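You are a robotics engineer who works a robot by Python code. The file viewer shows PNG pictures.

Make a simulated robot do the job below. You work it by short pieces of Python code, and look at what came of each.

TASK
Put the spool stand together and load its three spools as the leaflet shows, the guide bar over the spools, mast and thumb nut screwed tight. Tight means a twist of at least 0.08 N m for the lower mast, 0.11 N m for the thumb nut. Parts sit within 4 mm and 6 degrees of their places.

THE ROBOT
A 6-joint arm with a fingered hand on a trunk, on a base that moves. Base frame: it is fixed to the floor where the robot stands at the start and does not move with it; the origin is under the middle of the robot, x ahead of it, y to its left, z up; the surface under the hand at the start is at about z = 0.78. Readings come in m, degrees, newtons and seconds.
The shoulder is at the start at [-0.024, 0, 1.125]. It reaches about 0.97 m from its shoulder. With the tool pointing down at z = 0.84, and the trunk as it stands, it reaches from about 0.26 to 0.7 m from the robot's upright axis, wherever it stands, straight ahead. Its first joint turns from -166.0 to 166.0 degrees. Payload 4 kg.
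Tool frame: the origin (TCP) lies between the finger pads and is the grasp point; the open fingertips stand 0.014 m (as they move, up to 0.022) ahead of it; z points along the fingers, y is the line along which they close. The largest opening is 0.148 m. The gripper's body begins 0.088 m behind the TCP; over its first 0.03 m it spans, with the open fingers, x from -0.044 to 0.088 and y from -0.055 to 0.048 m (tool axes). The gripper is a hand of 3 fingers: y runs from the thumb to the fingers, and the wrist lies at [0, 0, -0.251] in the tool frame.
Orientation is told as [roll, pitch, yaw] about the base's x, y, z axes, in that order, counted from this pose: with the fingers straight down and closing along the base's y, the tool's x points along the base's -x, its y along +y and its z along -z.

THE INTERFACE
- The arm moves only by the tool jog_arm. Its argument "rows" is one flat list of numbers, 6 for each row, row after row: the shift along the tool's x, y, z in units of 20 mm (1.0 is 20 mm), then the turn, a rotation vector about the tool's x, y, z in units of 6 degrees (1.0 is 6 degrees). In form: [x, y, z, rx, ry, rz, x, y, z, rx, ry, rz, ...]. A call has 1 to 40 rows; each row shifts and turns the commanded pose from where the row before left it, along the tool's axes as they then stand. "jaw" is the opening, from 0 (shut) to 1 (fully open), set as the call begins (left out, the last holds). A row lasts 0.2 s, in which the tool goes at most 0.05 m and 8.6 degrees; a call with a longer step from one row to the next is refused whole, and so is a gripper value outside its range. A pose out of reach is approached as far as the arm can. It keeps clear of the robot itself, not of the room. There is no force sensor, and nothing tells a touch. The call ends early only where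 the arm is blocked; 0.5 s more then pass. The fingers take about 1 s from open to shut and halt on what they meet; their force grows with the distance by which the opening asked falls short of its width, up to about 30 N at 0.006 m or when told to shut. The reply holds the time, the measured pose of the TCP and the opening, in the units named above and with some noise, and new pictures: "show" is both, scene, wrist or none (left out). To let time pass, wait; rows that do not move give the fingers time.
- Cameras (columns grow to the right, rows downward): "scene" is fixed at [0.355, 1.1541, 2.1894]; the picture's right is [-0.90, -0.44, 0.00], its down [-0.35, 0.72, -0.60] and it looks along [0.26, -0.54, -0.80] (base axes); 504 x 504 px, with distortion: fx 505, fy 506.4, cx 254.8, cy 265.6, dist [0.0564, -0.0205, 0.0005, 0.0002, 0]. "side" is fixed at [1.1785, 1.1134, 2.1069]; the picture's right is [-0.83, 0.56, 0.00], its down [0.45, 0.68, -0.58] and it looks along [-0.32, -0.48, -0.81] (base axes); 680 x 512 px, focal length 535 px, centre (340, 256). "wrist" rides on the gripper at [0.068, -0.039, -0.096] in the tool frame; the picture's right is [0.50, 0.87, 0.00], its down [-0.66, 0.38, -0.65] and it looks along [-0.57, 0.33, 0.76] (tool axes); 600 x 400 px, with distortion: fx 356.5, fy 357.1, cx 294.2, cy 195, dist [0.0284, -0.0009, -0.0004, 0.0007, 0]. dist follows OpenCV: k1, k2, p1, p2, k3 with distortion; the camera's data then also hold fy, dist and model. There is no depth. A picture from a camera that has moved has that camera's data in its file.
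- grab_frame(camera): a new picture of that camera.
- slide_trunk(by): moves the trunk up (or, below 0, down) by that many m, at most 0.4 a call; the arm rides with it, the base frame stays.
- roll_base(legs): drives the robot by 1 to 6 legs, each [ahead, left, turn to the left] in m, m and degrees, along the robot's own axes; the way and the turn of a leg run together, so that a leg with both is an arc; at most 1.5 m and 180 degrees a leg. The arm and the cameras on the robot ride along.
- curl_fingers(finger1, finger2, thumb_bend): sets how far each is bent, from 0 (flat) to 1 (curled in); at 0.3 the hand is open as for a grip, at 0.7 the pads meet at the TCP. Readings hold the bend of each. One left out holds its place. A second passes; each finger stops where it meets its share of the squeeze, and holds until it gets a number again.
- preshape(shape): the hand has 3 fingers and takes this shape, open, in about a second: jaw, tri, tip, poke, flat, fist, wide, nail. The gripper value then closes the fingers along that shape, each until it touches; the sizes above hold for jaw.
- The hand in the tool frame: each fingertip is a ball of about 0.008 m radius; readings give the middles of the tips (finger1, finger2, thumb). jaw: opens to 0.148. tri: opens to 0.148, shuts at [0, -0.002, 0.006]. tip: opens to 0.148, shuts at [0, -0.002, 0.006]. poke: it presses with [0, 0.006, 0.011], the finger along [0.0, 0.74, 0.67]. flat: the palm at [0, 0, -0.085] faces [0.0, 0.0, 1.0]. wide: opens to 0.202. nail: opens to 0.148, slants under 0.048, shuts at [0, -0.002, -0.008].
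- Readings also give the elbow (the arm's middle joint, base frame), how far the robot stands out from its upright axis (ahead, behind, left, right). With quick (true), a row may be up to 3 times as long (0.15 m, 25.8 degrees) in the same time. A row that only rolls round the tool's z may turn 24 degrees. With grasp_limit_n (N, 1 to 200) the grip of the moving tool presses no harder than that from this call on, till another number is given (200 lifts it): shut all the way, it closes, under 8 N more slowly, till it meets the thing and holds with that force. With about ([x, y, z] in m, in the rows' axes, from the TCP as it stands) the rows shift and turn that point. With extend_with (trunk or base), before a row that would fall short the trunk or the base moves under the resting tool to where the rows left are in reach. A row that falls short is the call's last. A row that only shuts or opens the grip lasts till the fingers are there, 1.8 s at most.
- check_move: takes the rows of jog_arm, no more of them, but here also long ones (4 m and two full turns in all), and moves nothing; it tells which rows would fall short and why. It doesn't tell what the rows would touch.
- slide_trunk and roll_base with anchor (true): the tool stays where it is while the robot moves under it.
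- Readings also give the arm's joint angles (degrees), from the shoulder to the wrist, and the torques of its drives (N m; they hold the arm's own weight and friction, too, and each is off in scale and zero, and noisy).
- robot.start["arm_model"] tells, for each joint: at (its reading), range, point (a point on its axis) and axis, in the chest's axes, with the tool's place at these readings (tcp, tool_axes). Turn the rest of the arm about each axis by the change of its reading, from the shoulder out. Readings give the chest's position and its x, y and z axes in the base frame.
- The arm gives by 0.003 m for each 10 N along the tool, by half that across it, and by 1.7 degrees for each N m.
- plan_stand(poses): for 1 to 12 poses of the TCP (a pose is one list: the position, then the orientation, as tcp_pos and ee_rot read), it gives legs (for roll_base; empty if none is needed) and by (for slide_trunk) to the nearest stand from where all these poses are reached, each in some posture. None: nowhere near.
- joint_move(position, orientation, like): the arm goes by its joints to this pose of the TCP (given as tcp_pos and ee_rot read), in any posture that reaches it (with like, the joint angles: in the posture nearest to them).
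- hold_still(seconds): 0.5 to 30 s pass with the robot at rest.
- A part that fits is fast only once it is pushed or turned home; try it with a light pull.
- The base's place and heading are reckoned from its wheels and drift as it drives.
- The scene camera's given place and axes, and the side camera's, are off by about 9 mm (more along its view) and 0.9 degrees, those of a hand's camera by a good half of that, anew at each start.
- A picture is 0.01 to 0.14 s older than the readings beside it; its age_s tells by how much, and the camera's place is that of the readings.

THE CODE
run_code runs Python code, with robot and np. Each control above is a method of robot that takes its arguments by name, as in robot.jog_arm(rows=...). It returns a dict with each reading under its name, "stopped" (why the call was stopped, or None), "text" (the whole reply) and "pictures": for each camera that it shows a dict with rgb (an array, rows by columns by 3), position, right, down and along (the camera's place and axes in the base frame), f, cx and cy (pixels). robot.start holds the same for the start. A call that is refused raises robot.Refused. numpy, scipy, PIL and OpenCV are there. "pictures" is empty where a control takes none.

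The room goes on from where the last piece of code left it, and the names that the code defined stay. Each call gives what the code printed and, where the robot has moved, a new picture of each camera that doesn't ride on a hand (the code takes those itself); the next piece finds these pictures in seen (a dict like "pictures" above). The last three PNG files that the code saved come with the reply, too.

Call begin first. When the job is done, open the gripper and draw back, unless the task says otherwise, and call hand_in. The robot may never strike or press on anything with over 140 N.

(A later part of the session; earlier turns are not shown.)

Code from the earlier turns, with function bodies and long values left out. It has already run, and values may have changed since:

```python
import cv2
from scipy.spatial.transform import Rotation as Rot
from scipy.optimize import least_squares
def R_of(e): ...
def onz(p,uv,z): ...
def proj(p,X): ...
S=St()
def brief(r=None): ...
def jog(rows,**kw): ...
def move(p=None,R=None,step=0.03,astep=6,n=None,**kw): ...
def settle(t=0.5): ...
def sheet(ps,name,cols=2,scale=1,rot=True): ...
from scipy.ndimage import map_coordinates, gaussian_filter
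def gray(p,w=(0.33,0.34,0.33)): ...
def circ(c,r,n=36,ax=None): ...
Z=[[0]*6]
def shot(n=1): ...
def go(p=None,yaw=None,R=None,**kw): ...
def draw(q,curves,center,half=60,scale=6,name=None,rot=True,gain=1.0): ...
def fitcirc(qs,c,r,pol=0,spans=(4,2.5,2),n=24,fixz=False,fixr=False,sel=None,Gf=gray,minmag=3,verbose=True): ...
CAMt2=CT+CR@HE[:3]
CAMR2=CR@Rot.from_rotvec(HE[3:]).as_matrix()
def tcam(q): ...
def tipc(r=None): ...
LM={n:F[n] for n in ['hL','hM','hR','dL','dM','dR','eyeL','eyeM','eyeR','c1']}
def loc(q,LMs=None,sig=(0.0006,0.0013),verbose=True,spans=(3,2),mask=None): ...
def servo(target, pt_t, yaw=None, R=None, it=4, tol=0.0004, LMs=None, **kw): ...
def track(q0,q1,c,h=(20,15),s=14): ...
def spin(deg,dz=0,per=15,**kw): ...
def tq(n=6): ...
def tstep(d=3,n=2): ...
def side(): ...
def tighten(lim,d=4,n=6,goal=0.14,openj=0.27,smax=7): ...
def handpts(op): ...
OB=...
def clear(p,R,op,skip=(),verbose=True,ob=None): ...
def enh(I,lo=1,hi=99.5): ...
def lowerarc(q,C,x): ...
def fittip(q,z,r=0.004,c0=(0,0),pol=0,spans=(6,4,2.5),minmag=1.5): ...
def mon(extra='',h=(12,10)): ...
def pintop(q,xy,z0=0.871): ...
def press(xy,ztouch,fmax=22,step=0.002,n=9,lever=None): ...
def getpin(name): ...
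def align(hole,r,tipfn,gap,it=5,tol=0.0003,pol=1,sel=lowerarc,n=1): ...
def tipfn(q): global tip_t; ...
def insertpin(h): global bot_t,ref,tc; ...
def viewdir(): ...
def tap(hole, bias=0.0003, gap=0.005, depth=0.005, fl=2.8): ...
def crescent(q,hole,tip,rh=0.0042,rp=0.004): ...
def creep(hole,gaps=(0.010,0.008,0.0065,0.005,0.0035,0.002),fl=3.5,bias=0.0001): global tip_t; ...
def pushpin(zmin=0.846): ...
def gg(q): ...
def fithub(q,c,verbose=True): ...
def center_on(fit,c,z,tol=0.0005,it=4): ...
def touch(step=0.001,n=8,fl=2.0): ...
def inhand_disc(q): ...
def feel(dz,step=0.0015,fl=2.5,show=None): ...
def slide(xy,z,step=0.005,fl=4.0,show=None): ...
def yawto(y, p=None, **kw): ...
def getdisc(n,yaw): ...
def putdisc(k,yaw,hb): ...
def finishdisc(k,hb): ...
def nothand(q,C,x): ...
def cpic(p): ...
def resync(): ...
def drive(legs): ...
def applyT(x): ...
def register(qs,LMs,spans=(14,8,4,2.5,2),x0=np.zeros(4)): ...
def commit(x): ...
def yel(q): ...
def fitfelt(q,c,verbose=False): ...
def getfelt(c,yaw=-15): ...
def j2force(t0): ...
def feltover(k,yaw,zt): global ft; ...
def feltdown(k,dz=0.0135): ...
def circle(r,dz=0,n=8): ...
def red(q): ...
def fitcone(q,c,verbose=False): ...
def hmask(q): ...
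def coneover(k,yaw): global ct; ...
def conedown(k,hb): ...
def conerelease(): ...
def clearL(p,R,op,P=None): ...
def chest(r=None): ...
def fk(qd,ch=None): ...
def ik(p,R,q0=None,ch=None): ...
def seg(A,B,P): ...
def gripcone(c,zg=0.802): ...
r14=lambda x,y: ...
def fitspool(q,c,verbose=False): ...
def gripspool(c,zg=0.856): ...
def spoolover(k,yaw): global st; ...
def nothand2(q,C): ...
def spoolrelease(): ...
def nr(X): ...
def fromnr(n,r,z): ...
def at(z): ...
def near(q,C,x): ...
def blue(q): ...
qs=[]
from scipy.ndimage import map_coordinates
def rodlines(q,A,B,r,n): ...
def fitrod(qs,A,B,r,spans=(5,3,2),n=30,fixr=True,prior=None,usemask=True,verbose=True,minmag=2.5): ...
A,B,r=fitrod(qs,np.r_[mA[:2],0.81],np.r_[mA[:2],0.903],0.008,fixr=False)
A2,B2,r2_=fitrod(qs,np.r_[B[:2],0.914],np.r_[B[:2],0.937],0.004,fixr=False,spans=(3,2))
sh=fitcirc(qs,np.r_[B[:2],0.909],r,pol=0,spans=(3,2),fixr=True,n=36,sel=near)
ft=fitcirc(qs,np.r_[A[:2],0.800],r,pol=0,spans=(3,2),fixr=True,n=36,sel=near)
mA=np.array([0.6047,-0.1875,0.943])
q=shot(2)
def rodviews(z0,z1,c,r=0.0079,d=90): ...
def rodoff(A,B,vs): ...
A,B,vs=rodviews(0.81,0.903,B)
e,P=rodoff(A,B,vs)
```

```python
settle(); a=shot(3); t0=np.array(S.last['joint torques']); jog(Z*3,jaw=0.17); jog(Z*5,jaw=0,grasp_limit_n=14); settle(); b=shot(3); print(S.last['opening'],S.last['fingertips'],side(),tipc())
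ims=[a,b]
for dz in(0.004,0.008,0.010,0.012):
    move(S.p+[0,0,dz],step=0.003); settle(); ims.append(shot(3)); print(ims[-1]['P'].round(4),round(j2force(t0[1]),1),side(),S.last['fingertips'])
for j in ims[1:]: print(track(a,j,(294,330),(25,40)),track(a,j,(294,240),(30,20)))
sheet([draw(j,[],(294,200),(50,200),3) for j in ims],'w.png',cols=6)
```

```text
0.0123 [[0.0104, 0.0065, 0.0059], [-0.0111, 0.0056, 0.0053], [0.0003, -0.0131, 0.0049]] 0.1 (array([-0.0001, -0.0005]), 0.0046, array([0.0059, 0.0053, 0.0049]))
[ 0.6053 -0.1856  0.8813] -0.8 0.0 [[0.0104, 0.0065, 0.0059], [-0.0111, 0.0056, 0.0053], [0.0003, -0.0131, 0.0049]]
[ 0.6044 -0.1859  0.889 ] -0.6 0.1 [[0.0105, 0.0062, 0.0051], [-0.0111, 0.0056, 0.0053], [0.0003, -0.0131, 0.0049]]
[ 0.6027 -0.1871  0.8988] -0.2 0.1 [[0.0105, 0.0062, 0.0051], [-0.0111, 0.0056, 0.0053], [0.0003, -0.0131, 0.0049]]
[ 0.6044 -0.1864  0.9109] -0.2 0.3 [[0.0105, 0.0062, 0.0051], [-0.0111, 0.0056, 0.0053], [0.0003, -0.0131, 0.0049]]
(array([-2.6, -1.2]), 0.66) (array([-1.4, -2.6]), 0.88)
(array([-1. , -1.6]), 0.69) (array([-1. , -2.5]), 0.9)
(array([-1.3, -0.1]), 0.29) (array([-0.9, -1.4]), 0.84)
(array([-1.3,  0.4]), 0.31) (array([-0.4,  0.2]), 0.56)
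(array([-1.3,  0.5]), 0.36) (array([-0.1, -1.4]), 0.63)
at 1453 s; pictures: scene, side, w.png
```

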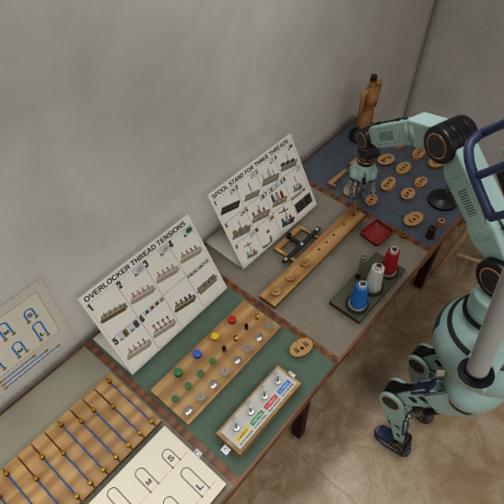

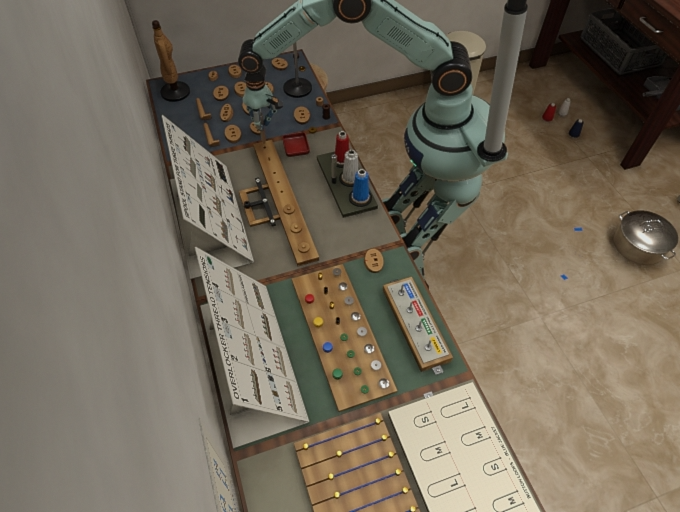

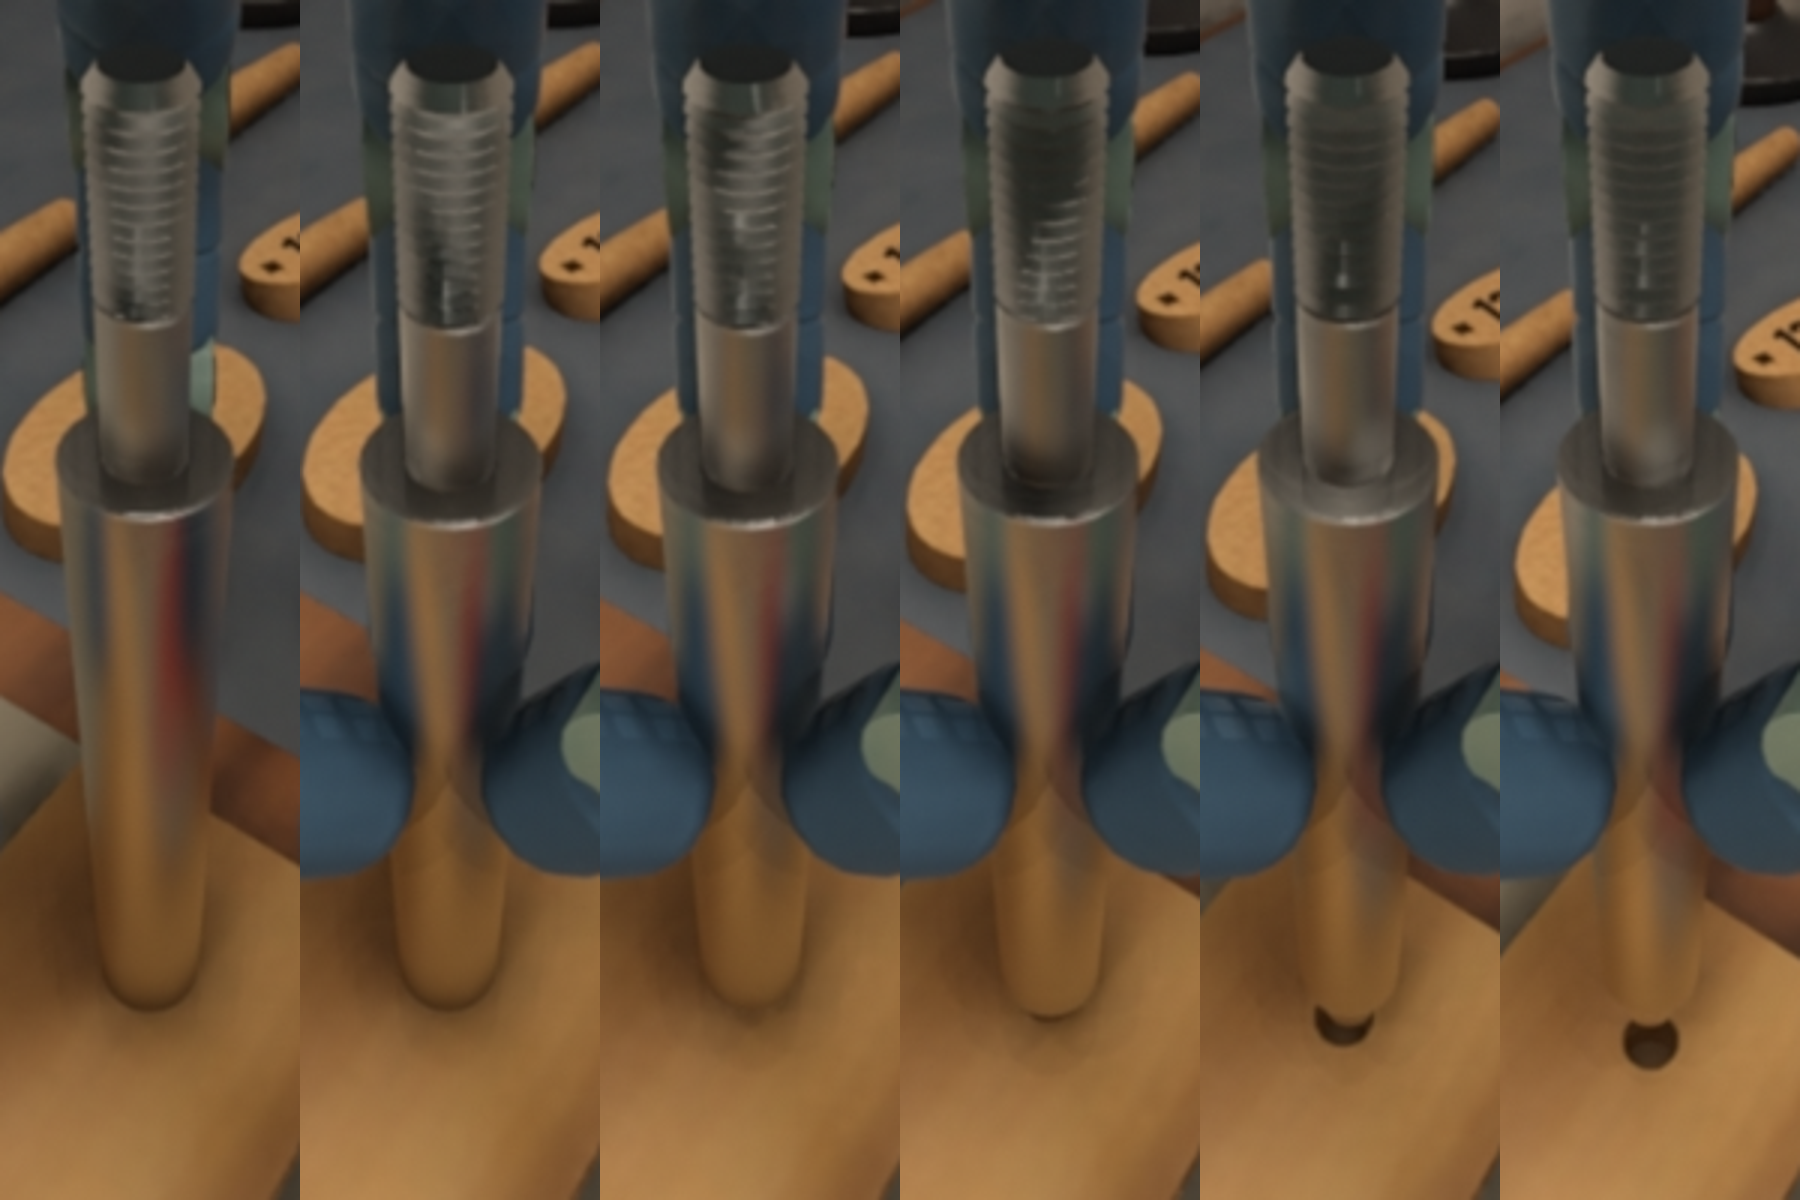

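```python
zs=0.0778
for k,j in enumerate(ims):
    T=tcam(j)
    lo=fitcirc([T],np.r_[0,0,zs],0.0079,pol=0,spans=(3,2),fixr=True,fixz=True,n=48,sel=near,minmag=1,verbose=False)
    up=fitcirc([T],np.r_[0,0,zs-0.110],0.0079,pol=0,spans=(4,3,2),fixr=True,fixz=True,n=48,minmag=2,verbose=False)
    print(k,(lo[:2]*1000).round(2),(up[:2]*1000).round(2))
j=ims[-1]; hole=fitcirc([j],np.r_[0.6044,-0.1867,0.800],0.0047,pol=1,spans=(3,2),fixz=True,n=36,sel=near)
T=tcam(j)
sheet([enh(draw(tcam(k),[circ(np.r_[0,0,zs],0.0079,24),circ(np.r_[0,0,zs+0.015],0.004,16)],(294,70),(22,30),10)) for k in (ims[0],ims[2],ims[4],ims[5])],'w.png',cols=4)
```

```text
0 [-1.5   0.99] [-0.68  0.39]
1 [-1.46  1.17] [-2.11  0.89]
2 [-0.44 -0.92] [-1.98  1.05]
3 [-1.33  0.73] [-0.3   0.08]
4 [-0.58  0.47] [-1.99  1.15]
5 [-0.29  0.32] [-0.16 -0.55]
  circle [ 0.6047 -0.1871  0.8     0.0052] rms px 0.05 n 17
at 1453 s; pictures: w.png
```

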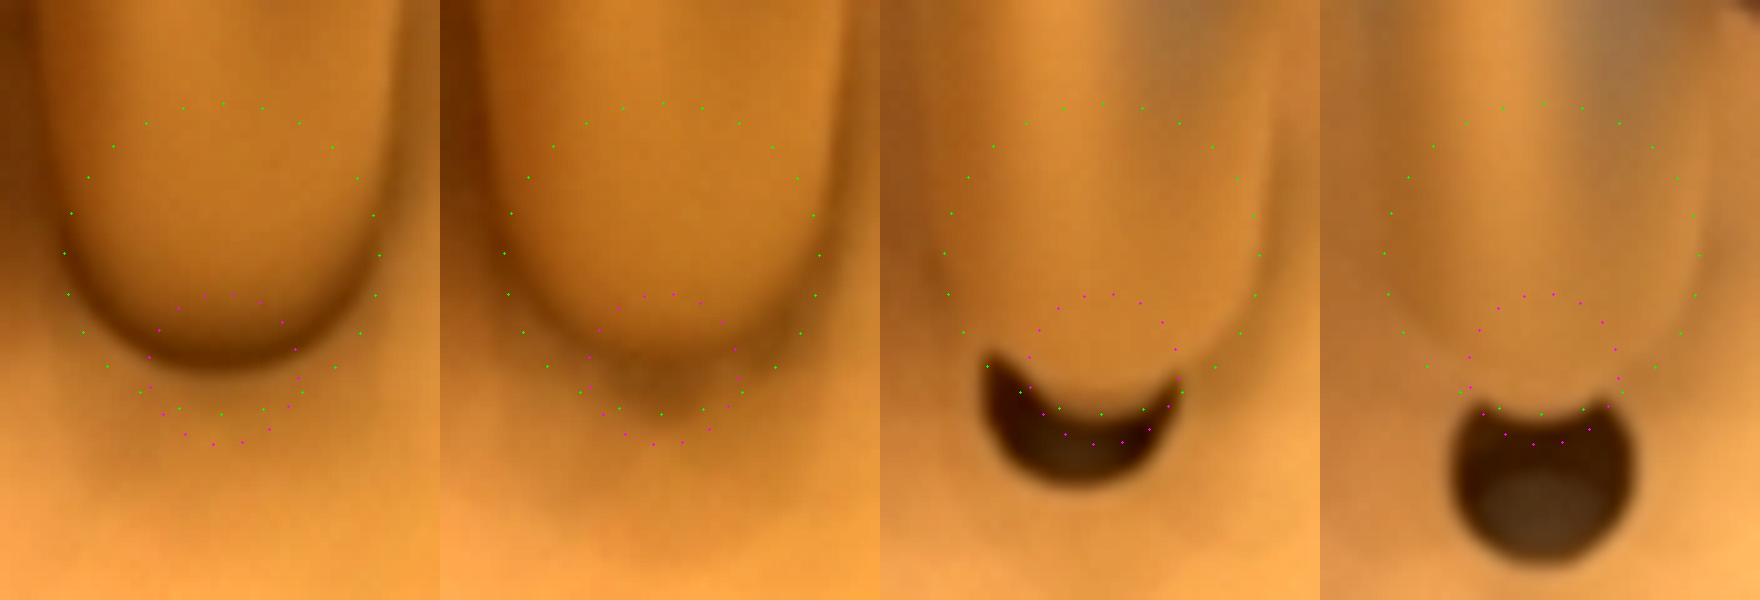

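```python
def prof(q,c,r,zs_):
    v=np.array(q['position'][:2])-c[:2]; v/=np.linalg.norm(v); P=np.c_[np.tile(c[:2]+v*r,(len(zs_),1)),zs_]; uv=proj(q,P)
    return map_coordinates(gray(q),[uv[:,1],uv[:,0]],order=1)
import matplotlib; matplotlib.use('Agg'); import matplotlib.pyplot as plt
zz=np.linspace(0.785,0.82,141); fig,ax=plt.subplots(1,2,figsize=(13,5))
for j in qs: ax[0].plot(zz,prof(j,np.array([0.6047,-0.1876]),0.0079,zz))
for j in vs+[ims[0],ims[1]]: ax[1].plot(zz,prof(j,np.array([0.6044,-0.1867]),0.0079,zz))
ax[0].grid();ax[1].grid(); plt.savefig('w.png'); plt.close()
print(ims[0]['P'],ims[1]['P'],CAMt2)
```

```text
Traceback (most recent call last):
  File "code128", line 4, in <module>
    import matplotlib; matplotlib.use('Agg'); import matplotlib.pyplot as plt
    ^^^^^^^^^^^^^^^^^
ModuleNotFoundError: No module named 'matplotlib'
at 1453 s; pictures: none, as the robot has not moved
```

```python
zz=np.arange(0.792,0.8121,0.001); print((zz*1000-800).round().astype(int))
for j in qs: print(prof(j,np.array([0.6047,-0.1876]),0.0079,zz).round().astype(int))
for j in vs+[ims[0],ims[1]]: print(prof(j,np.array([0.6044,-0.1867]),0.0079,zz).round().astype(int))
print(ims[0]['P'],ims[1]['P'],CAMt2, ims[0]['R'].T@(np.r_[0.6044,-0.1867,0.8]-ims[0]['P']))
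print(ims[0]['R'].T@(ims[0]['position']-ims[0]['P']),ims[0]['R'].T@ims[0]['along'],CAMR2[:,2])
```

```text
[-8 -7 -6 -5 -4 -3 -2 -1  0  1  2  3  4  5  6  7  8  9 10 11 12]
[126 125 123 120 118 115 111 106  92  80  69  65  65  68  70  72  74  75  77  79  81]
[90 88 87 85 83 80 78 69 60 52 49 50 52 54 55 57 58 60 62 63 64]
[136 135 133 131 128 125 122 118 109  98  84  72  69  69  71  73  75  76  78  80  82]
[86 85 85 84 82 80 78 75 73 72 71 67 60 49 47 48 52 55 57 61 64]
[51 49 47 45 43 40 39 38 36 32 29 27 27 29 31 33 36 38 40 41 43]
[85 83 82 81 80 79 78 75 74 72 71 69 66 60 52 46 46 48 52 55 58]
[87 86 85 84 82 81 80 78 76 74 72 71 69 62 54 48 47 50 53 57 60]
[90 89 88 86 85 83 81 80 77 75 73 71 70 65 57 52 52 54 58 61 64]
[ 0.605  -0.1867  0.8778] [ 0.6051 -0.1867  0.8775] [ 0.0615 -0.0369 -0.0973] [-0.0001 -0.0004  0.0778]
[ 0.0615 -0.0369 -0.0973] [-0.5624  0.336   0.7555] [-0.5624  0.336   0.7555]
at 1453 s; pictures: none, as the robot has not moved
```

```python
OB.pop('mA'); MT=LM['mast'][0].copy()
tip_t=fitcirc([tcam(ims[-1])],np.r_[-0.001,0.0007,0.0948],0.004,pol=-1,spans=(2.5,2),fixr=True,fixz=True,n=48,sel=lambda q,C,x:((C[:,:2]-x[:2])@(q['position'][:2]/np.linalg.norm(q['position'][:2])))/0.004>0.55)[:3]
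ref=ims[-1]
S.off=np.zeros(3)
go(np.r_[S.p[:2],1.07],step=0.015); go(np.r_[MT[:2],1.07],step=0.02); 
q=servo(MT+[0,0,0.026],tip_t,it=3,tol=0.0008,step=0.008)
settle(); q=loc(shot(3)); print(track(ref,q,(294,330),(25,40)),track(ref,q,(294,240),(30,20)))
draw(q,[circ(MT,0.0042),q['P']+circ(tip_t,0.004)@q['R'].T],(294,70),(40,50),8,'w2.png'); sheet([q],'w.png',cols=1); brief()
```

```text
circle [-0.0015  0.0011  0.0948  0.004 ] rms px 0.11 n 15
  loc ['eyeL', 'mast', 'TR'] [ 0.42  0.65 -0.67] [-0.01  0.09 -0.11] rms 0.31
 err mm [-0.56 -1.31 -2.51]
  loc ['eyeL', 'mast', 'TR'] [ 1.01 -0.04 -0.24] [-0.03  0.07 -0.11] rms 0.29
 err mm [-0.14  0.05 -0.78]
  loc ['eyeL', 'mast', 'TR'] [ 1.   -0.05 -0.26] [-0.03  0.07 -0.11] rms 0.3
(array([-11.3,   8.6]), 0.44) (array([10.5, -1. ]), 0.69)
t 1462.7 p [0.4888, 0.0887, 1.0395] e [-0.1, 0.1, -99.9] op 0.0133 q [-7.0, 1.9, 0.0, 121.6, -1.3, 49.1, 2.2] stop None
at 1463 s; pictures: scene, side, w2.png, w.png
```

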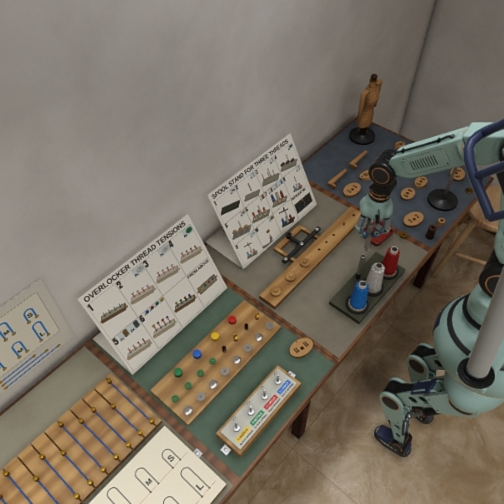

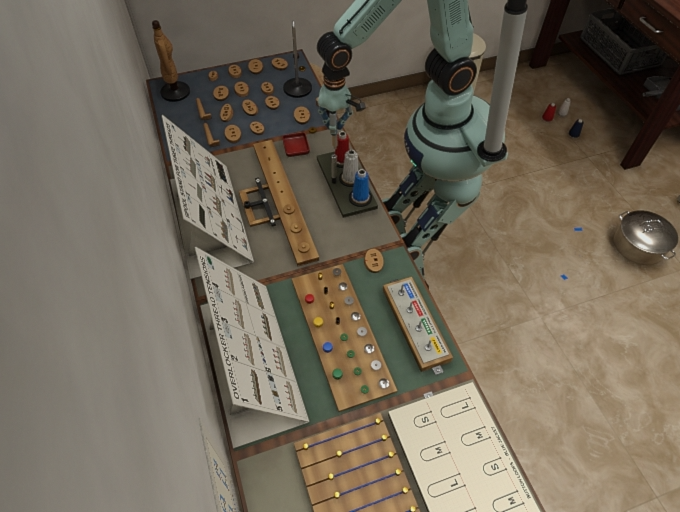

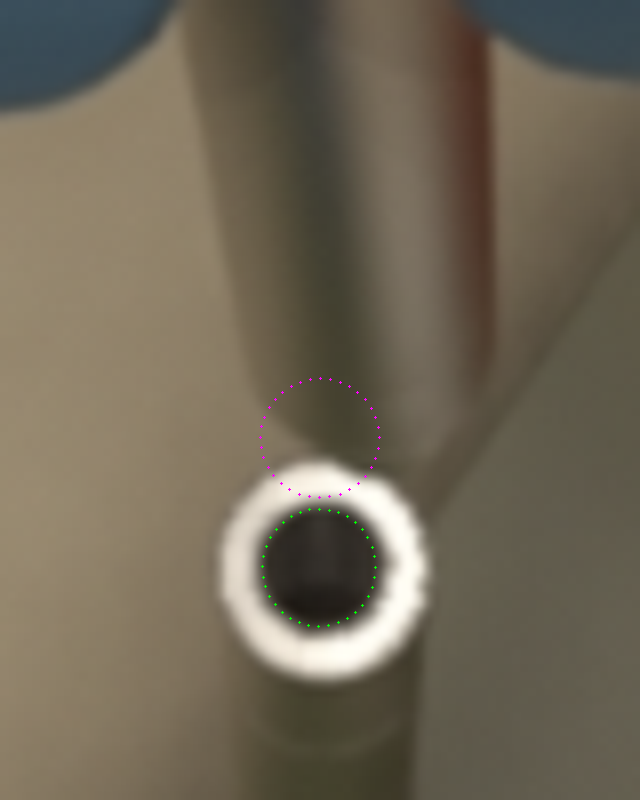

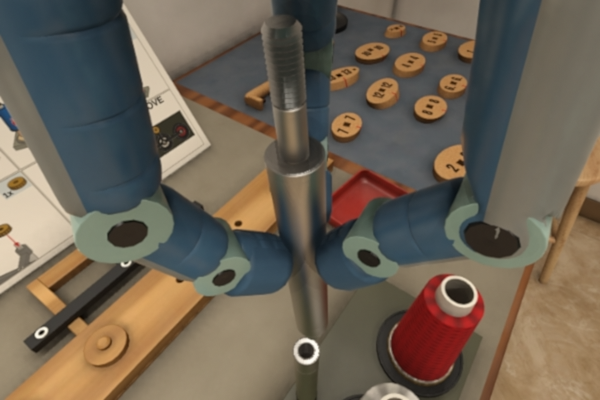

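```python
print(S.last['fingertips'],tipc())
q1=q; settle(2); q2=shot(3); print(track(q1,q2,(316,330),(25,40)),track(q1,q2,(305,240),(30,20)),S.last['fingertips'])
T=tcam(q2)
A,B,_=fitrod([T],np.r_[0.003,0.003,0.072],np.r_[-0.001,-0.003,-0.028],0.0079,spans=(6,4,2.5),prior=100,n=40)
ax=(A-B)/np.linalg.norm(A-B)
I=[draw(T,rodlines(T,A,B,0.0079,20),(300,200),(60,200),3),draw(tcam(ref),[],(300,200),(60,200),3)]
sheet(I,'w.png',cols=2)
```

```text
[[0.0123, 0.0067, 0.0052], [-0.0114, 0.007, 0.0046], [0.0003, -0.0131, 0.0049]] (array([0.0004, 0.0004]), 0.0055, array([0.0052, 0.0046, 0.0049]))
(array([-1.6,  0.5]), 0.96) (array([-0.8,  0.3]), 0.99) [[0.0123, 0.0067, 0.0052], [-0.0109, 0.0059, 0.0046], [0.0003, -0.0131, 0.0049]]
  rod [ 0.0031  0.0031 -0.0017 -0.0092  0.0079] rms 0.85 n 10
at 1465 s; pictures: scene, side, w.png
```

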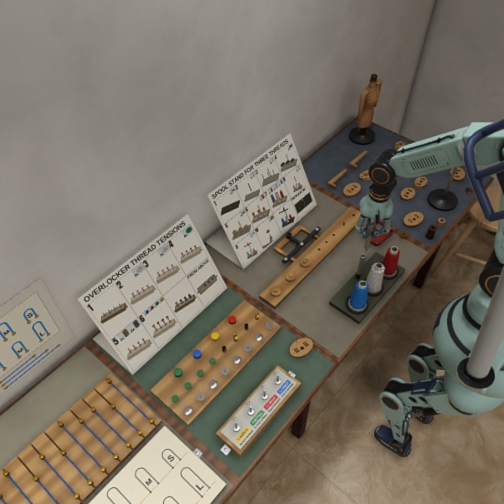

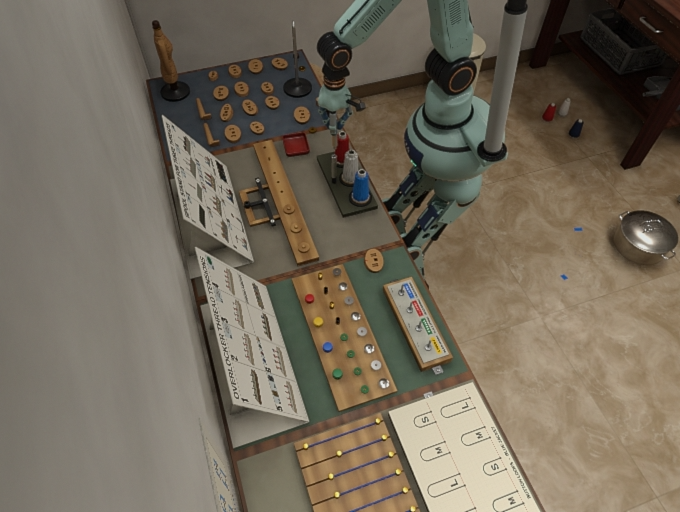

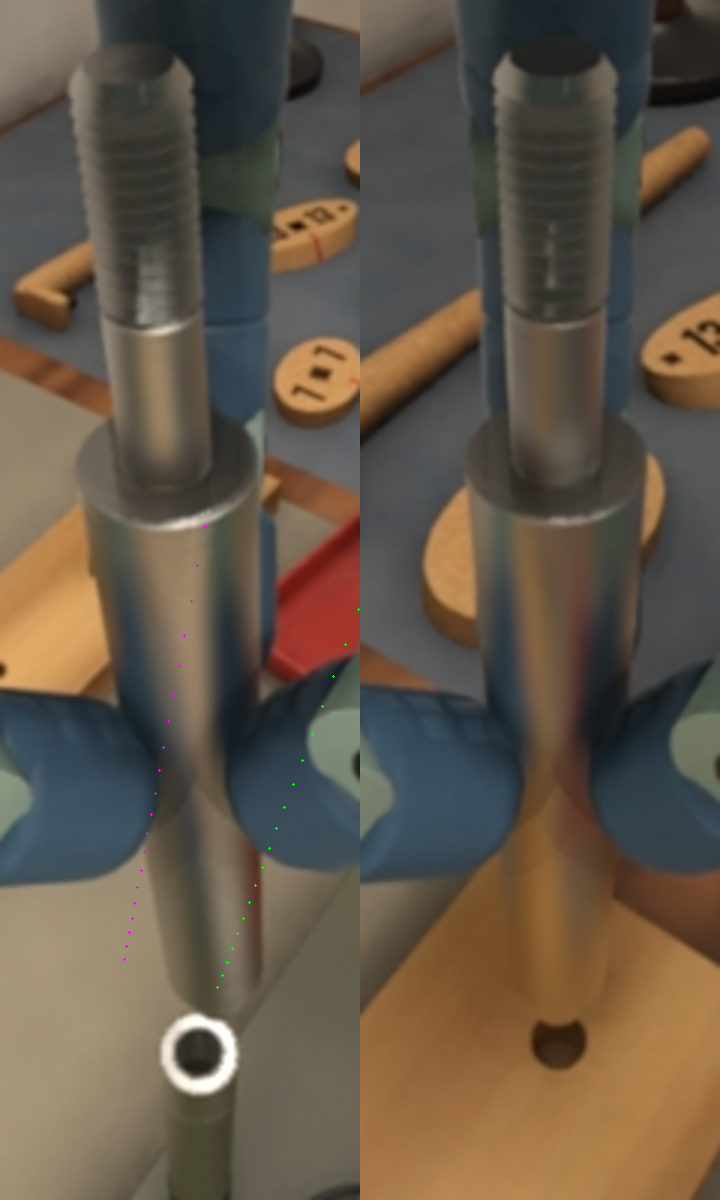

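```python
latd=np.array([CAMR2[0,0],CAMR2[1,0],0]); latd/=np.linalg.norm(latd); alo=np.array([-latd[1],latd[0],0]); print(latd,alo)
def upright(ax,yaw):
    R=R_of((0,0,yaw)); w=R@ax/np.linalg.norm(ax); k=np.cross(w,[0,0,-1.]); return Rot.from_rotvec(k/np.linalg.norm(k)*np.arcsin(np.linalg.norm(k))).as_matrix()@R
ax=np.array([0,0,1.])-0.053*latd; tip_t=np.array([-0.0015,0.0011,0.0951])-0.0044*latd
Rr=upright(ax,-100); go(MT+[0,0,0.022]-Rr@tip_t,R=Rr,astep=1,step=0.004); go(MT+[0,0,0.014]-Rr@tip_t,R=Rr,step=0.004)
settle(); q=shot(3); print(track(q2,q,(316,330),(25,40)),track(q2,q,(305,240),(30,20)),(q['P']+q['R']@tip_t-MT))
sheet([draw(q,[circ(MT,0.0042),q['P']+circ(tip_t,0.004)@q['R'].T],(290,65),(30,40),10),draw(q,[],(290,65),(30,40),10)],'w2.png'); sheet([q],'w.png',cols=1); brief()
```

```text
[0.5064 0.8623 0.    ] [-0.8623  0.5064  0.    ]
(array([-2.1,  1.6]), 0.9) (array([-1.1,  1.1]), 0.98) [-0.0004 -0.0005  0.0139]
t 1467.1 p [0.4896, 0.0873, 1.0287] e [2.1, 1.7, -99.7] op 0.013 q [-5.6, 1.6, 0.0, 124.2, 1.2, 44.4, -1.0] stop None
at 1467 s; pictures: scene, side, w2.png, w.png
```

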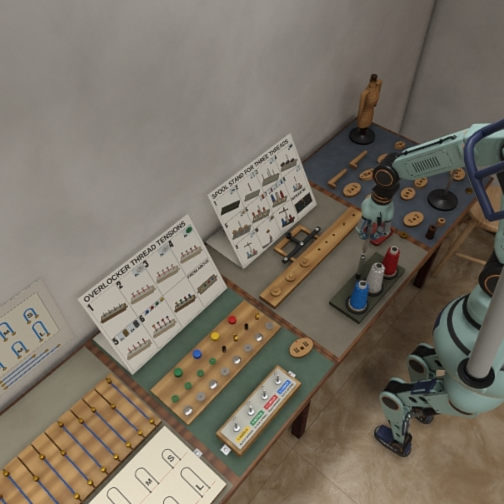

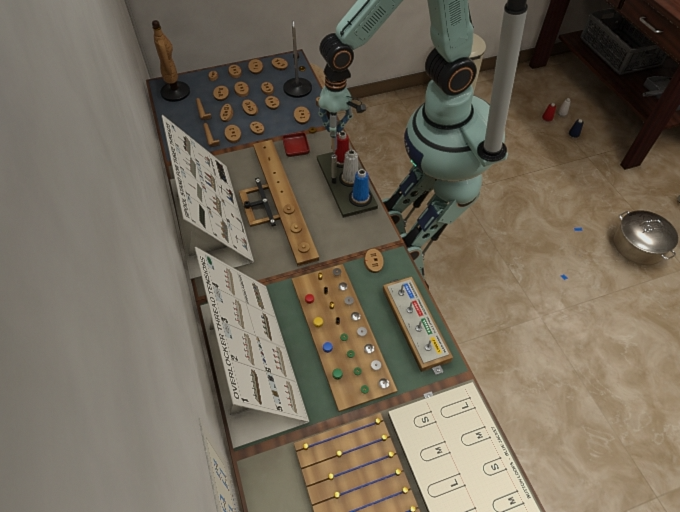

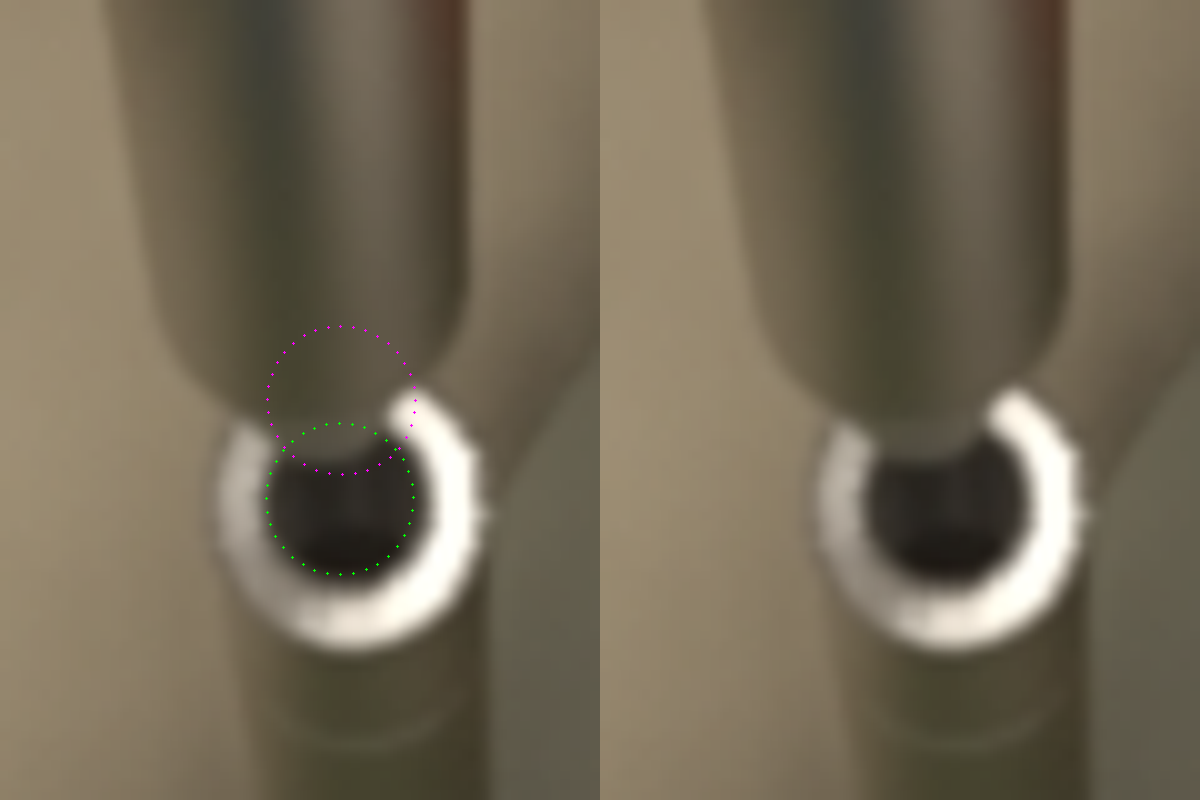

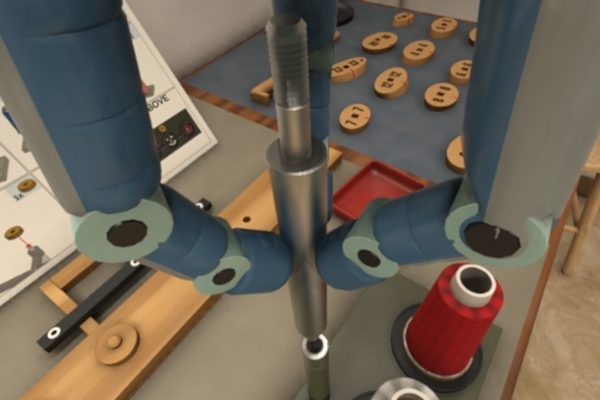

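```python
def cres2(q,hole,tip,ax,rh=0.0043,rp=0.004,show=None):
    Gq=gray(q); tw=q['P']+q['R']@tip; aw=q['R']@ax/np.linalg.norm(ax)
    def ell(c,r):
        uv=proj(q,circ(c,r,72)); return np.r_[(uv.max(0)+uv.min(0))/2,(uv.max(0)-uv.min(0))/2]
    H=ell(hole,rh);T=ell(tw,rp);Bd=ell(tw-aw*0.0178,0.0079); sh=(Bd[0]-T[0])/(Bd[1]-T[1])
    ss=lambda d:1/(1+np.exp(np.clip(d/0.25,-40,40)))
    def run(xi):
        x0,y0=int(xi[0]),int(xi[1]); ys,xs=np.mgrid[max(0,y0-17):y0+18,x0-17:x0+18]; I=Gq[ys,xs]; M=np.hypot((xs-xi[0])/H[2],(ys-xi[1])/H[3])<0.0060/rh
        def model(x):
            dh=(np.hypot((xs-x[0])/H[2],(ys-x[1])/H[3])-1)*H[2]
            dy=ys-x[3]; dp=np.where(dy<0,(np.hypot((xs-x[2])/T[2],dy/T[3])-1)*T[2],np.abs(xs-x[2]-sh*dy)-T[2])
            db=(np.hypot((xs-x[2]-Bd[0]+T[0])/Bd[2],(ys-x[3]-Bd[1]+T[1])/Bd[3])-1)*Bd[2]
            p=ss(np.minimum(dp,db));h=ss(dh)*(1-p);b=1-p-h; X=(xs-x0)/10;Y=(ys-y0)/10
            Bs=[gaussian_filter(k,0.75) for k in(p,p*Y,p*X,h,b,b*X,b*Y,b*X*X,b*X*Y,b*X**3)]
            A=np.stack([k[M] for k in Bs],1); w=np.linalg.lstsq(np.r_[A,[[0,0,0,3,0,0,0,0,0,0]]],np.r_[I[M],3*38],rcond=None)[0]; return A@w-I[M]
        return least_squares(lambda x:np.r_[model(x),(x-np.r_[H[:2],T[:2]])*1.0],xi,x_scale=1,max_nfev=20)
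    best=None
    for d in((0,0),(0,-2),(0,2)):
        f=run(np.r_[H[:2],T[:2]+d]); f=run(f.x); c=f.cost/len(f.fun)
        if best is None or c<best[0]: best=(c,f)
    x=best[1].x; h=onz(q,proj(q,hole)[0]+x[:2]-H[:2],hole[2]); t=onz(tcam(q),proj(q,tw)[0]+x[2:]-T[:2],tip[2])
    return h,t,best[1].fun[:-4].std()
import time; tt=time.time(); h,t,s=cres2(q,MT,tip_t,ax); print(time.time()-tt,(h-MT)*1000,(t-tip_t)*1000,s,(q['P']+q['R']@t-h)*1000)
draw(q,[circ(h,0.0043),q['P']+circ(t,0.004)@q['R'].T],(290,65),(30,40),10,'w2.png')
```

```text
0.667381763458252 [-1.067  0.119  0.   ] [ 0.1382  1.3124 -0.    ] 13.218517371903193 [ 1.9585 -0.7157 13.9866]
at 1467 s; pictures: w2.png
```

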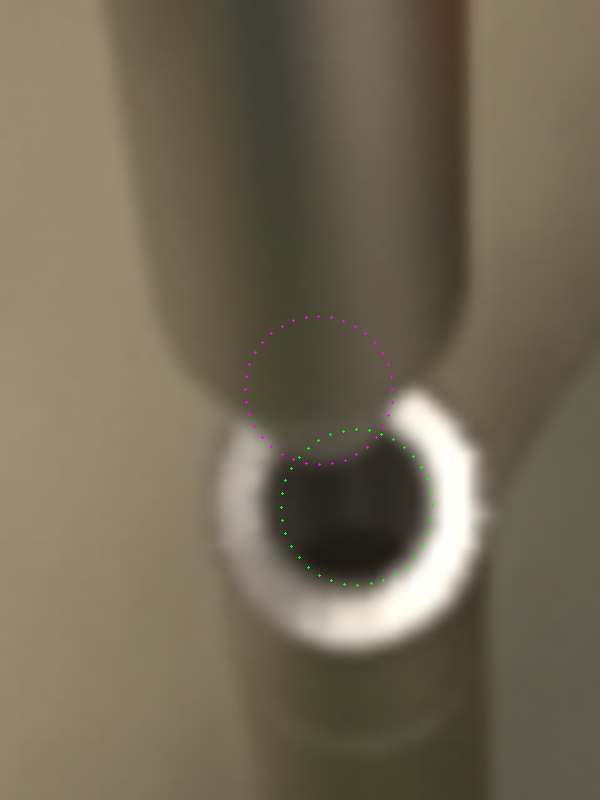

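```python
for rh in(0.0045,0.0047,0.0049):
    h,t,s=cres2(q,MT,tip_t,ax,rh=rh); print(rh,((h-MT)*1000).round(2),((t-tip_t)*1000).round(2),round(s,1))
RH=0.0047
h,tip_t,s=cres2(q,MT,tip_t,ax,rh=RH); e=q['P']+q['R']@tip_t-h
pics=[]
for g in(0.011,0.008,0.006,0.0045):
    c=np.r_[-e[:2]*0.8,min(g-e[2],-0.0004)]; move(S.p+c)
    settle(); q=shot(2); h,tip_t,s=cres2(q,h,tip_t,ax,rh=RH); e=q['P']+q['R']@tip_t-h
    print('gap',round(e[2]*1000,1),'err',(e[:2]*1000).round(2),'tip',(tip_t*1000).round(1),'h',((h-MT)*1000).round(1),'rms',round(s,1),track(q2,q,(316,330),(25,40))[0])
    pics.append(draw(q,[circ(h,RH),q['P']+circ(tip_t,0.004)@q['R'].T],(288,62),(20,25),10))
sheet(pics,'w2.png',cols=4)
```

```text
0.0045 [-0.82  0.11  0.  ] [-0.14  1.25 -0.  ] 10.3
0.0047 [-0.62  0.09  0.  ] [-0.09  1.23 -0.  ] 7.1
0.0049 [-0.45  0.06  0.  ] [-0.03  1.23  0.  ] 6.3
gap 10.3 err [ 0.82 -0.22] tip [-3.5  0.1 95.1] h [-1.7  0.   0. ] rms 7.2 [-11.7  -1.4]
gap 8.4 err [-0.04  1.45] tip [-3.1 -0.2 95.1] h [-0.3 -0.7  0. ] rms 8.4 [-10.8  -1.3]
gap 5.8 err [ 0.02 -0.12] tip [-2.9  0.2 95.1] h [-0.2 -0.4  0. ] rms 8.6 [-10.1  -1.2]
gap 5.1 err [ 0.47 -0.94] tip [-2.9  0.2 95.1] h [-0.9 -0.4  0. ] rms 8.0 [-9.4 -1.1]
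at 1471 s; pictures: scene, side, w2.png
```

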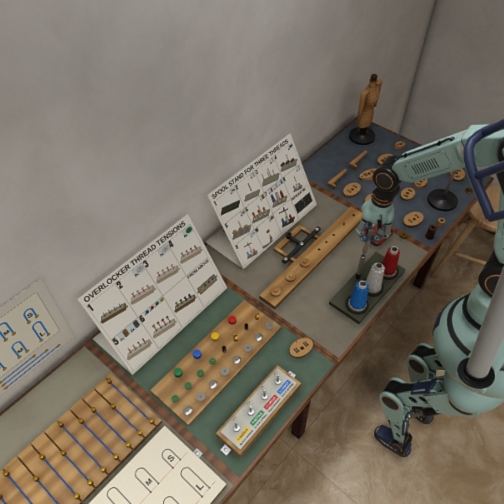

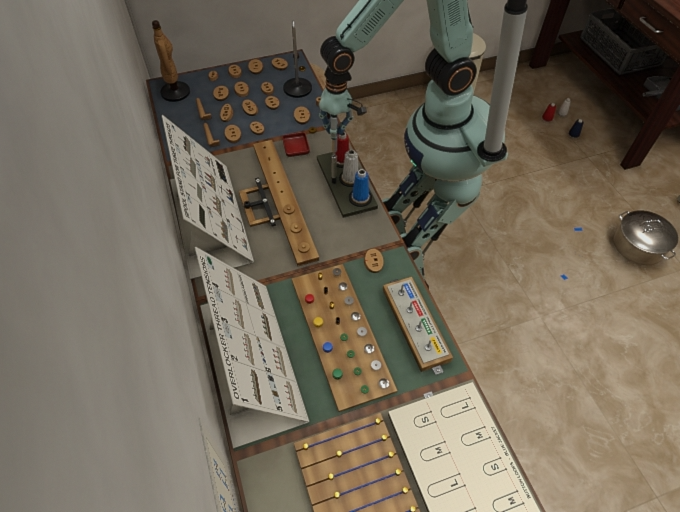

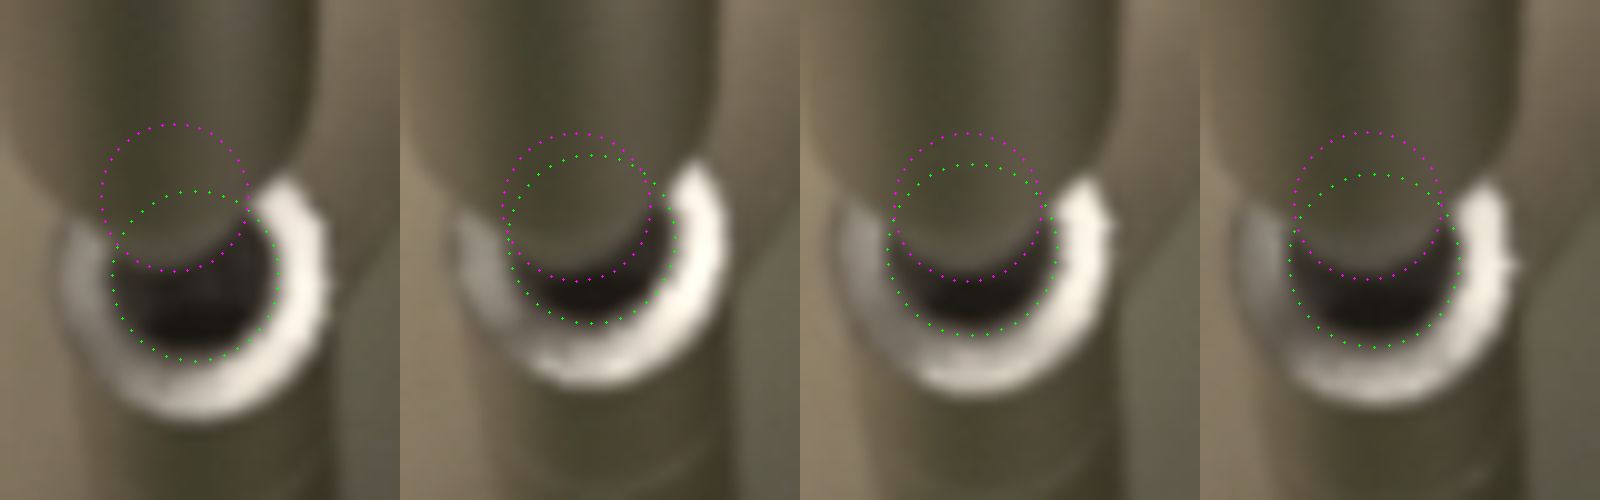

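```python
move(S.p+np.r_[-e[:2]*0.7,-0.0015]); settle(); q=shot(2); h,tip_t,s=cres2(q,h,tip_t,ax,rh=RH); e=q['P']+q['R']@tip_t-h; print('gap',round(e[2]*1000,1),'err',(e[:2]*1000).round(2))
pics=[draw(q,[],(288,62),(20,25),8)]; q3=q
t0=np.array(S.last['joint torques'])
for i in range(7):
    move(S.p-[0,0,0.0016]); settle(); q=shot(); f=j2force(t0[1]); print(' tip z',round((q['P']+q['R']@tip_t)[2]-MT[2],4),'f',round(f,1),side(),track(q3,q,(308,330),(20,40))[0]); pics.append(draw(q,[],(288,62),(20,25),8))
    if f>3.5: break
sheet(pics,'w2.png',cols=4)
```

```text
gap 4.8 err [-0.54  0.88]
 tip z 0.0013 f -0.2 0.1 [0.1 0.2]
 tip z 0.0002 f -0.5 0.1 [-0.3  0.2]
 tip z -0.001 f -0.7 0.3 [0.1 0.1]
 tip z -0.0032 f -0.9 0.2 [0.1 0.2]
 tip z -0.0031 f 0.8 0.1 [-0.1  0.6]
 tip z -0.0038 f 5.9 0.4 [-2.  3.]
at 1480 s; pictures: scene, side, w2.png
```

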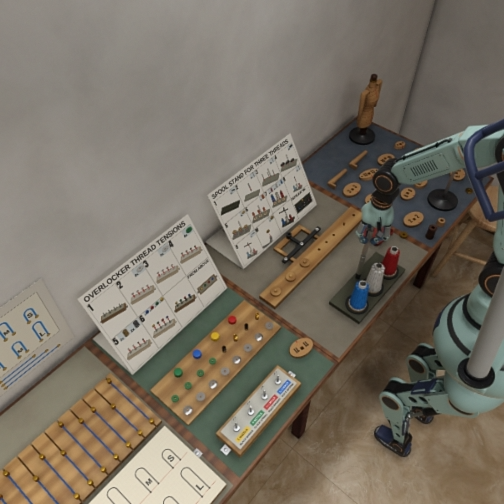

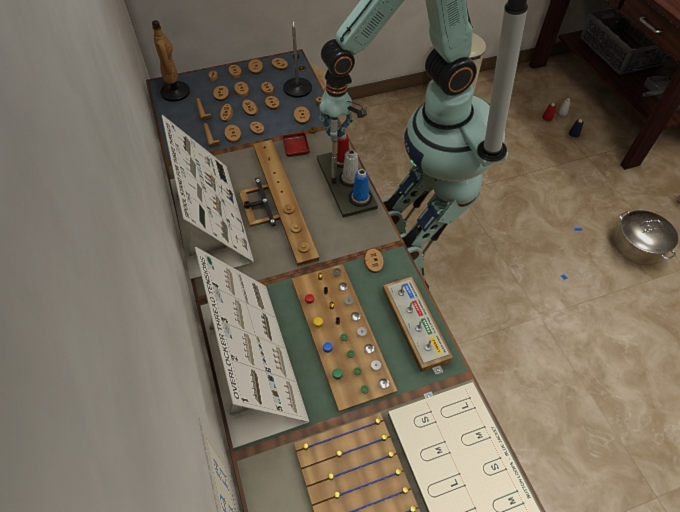

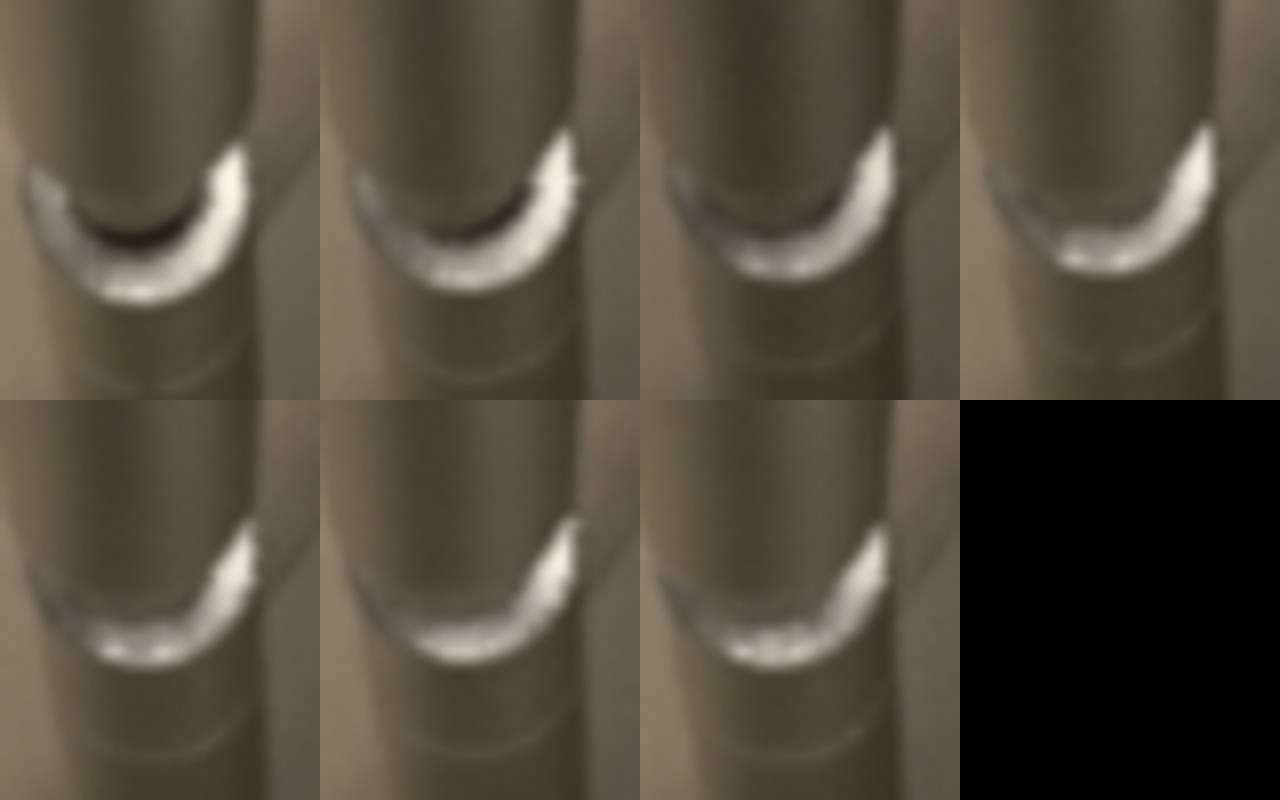

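```python
vd=S.R@alo; vd[2]=0; vd/=np.linalg.norm(vd)
move(S.p+[0,0,0.006]); move(S.p+vd*0.0012); settle(); q=shot(3); q3=q
tip2=tip_t.copy(); tip2[2]=0.0915; tip2[:2]-=alo[:2]*0.0013
h,tip2,s=cres2(q,h,tip2,ax,rh=RH); e=q['P']+q['R']@tip2-h; print('gap',round(e[2]*1000,1),'err',(e[:2]*1000).round(2),'along',round(e@vd*1000,2),tip2,s)
pics=[draw(q,[circ(h,RH),q['P']+circ(tip2,0.004)@q['R'].T],(288,62),(20,25),10),draw(q,[],(288,62),(20,25),10)]
sheet(pics,'w2.png',cols=2)
```

```text
gap 4.0 err [-1.84  0.39] along -1.01 [-0.0012 -0.0016  0.0915] 7.596951805904417
at 1482 s; pictures: scene, side, w2.png
```

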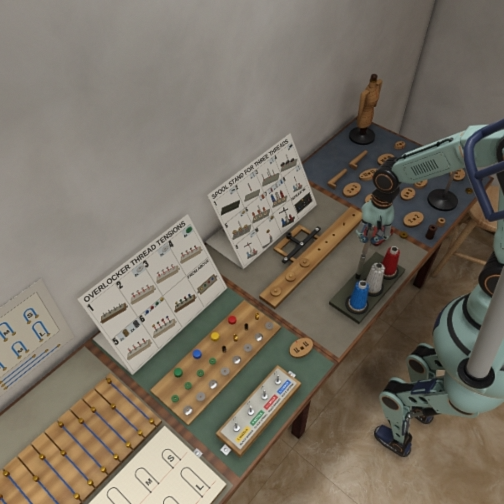

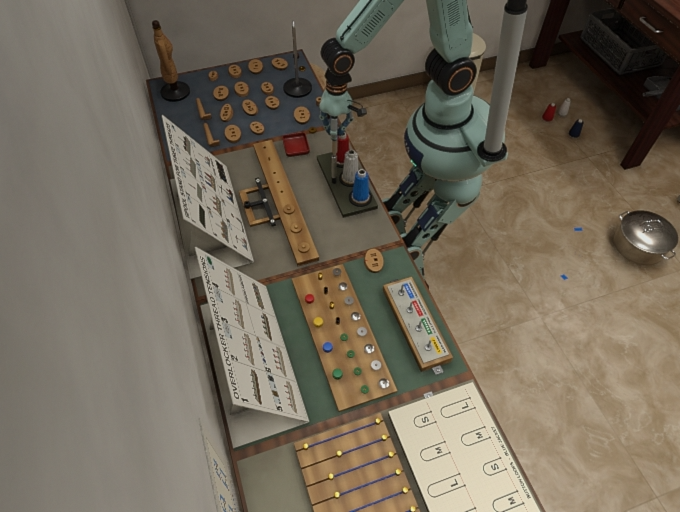

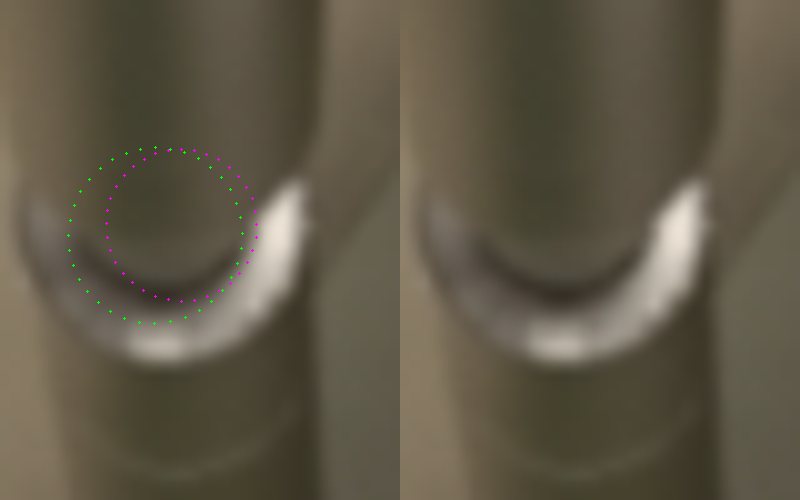

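```python
ld=S.R@latd; ld[2]=0
move(S.p+vd*0.0009+ld*0.0003); settle(); q=shot(2); q3=q; pics=[draw(q,[],(288,62),(20,25),8)]
t0=np.array(S.last['joint torques'])
for i in range(7):
    move(S.p-[0,0,0.0016]); settle(); q=shot(2); f=j2force(t0[1]); print(' tip z',round((q['P']+q['R']@tip_t)[2]-MT[2],4),(q['P'][:2]*1000).round(1),'f',round(f,1),side(),track(q3,q,(308,330),(20,40))[0]); pics.append(draw(q,[],(288,62),(20,25),8))
    if f>3.5: break
sheet(pics,'w2.png',cols=4)
```

```text
tip z -0.0012 [492.7  87. ] f -0.3 0.1 [0. 0.]
 tip z -0.0035 [493.   86.7] f -0.4 0.1 [0.3 0.1]
 tip z -0.0057 [493.4  86.6] f 0.1 0.1 [ 0.3 -0.5]
 tip z -0.0079 [494.3  87.1] f -0.8 0.3 [ 3.1 -0.7]
 tip z -0.008 [494.7  88.4] f -1.3 1.0 [ 3.3 -0.7]
 tip z -0.0098 [493.9  86.9] f -0.8 0.4 [ 5.1 -0.7]
 tip z -0.0107 [493.8  86.3] f -0.4 0.3 [ 5.  -0.6]
at 1491 s; pictures: scene, side, w2.png
```

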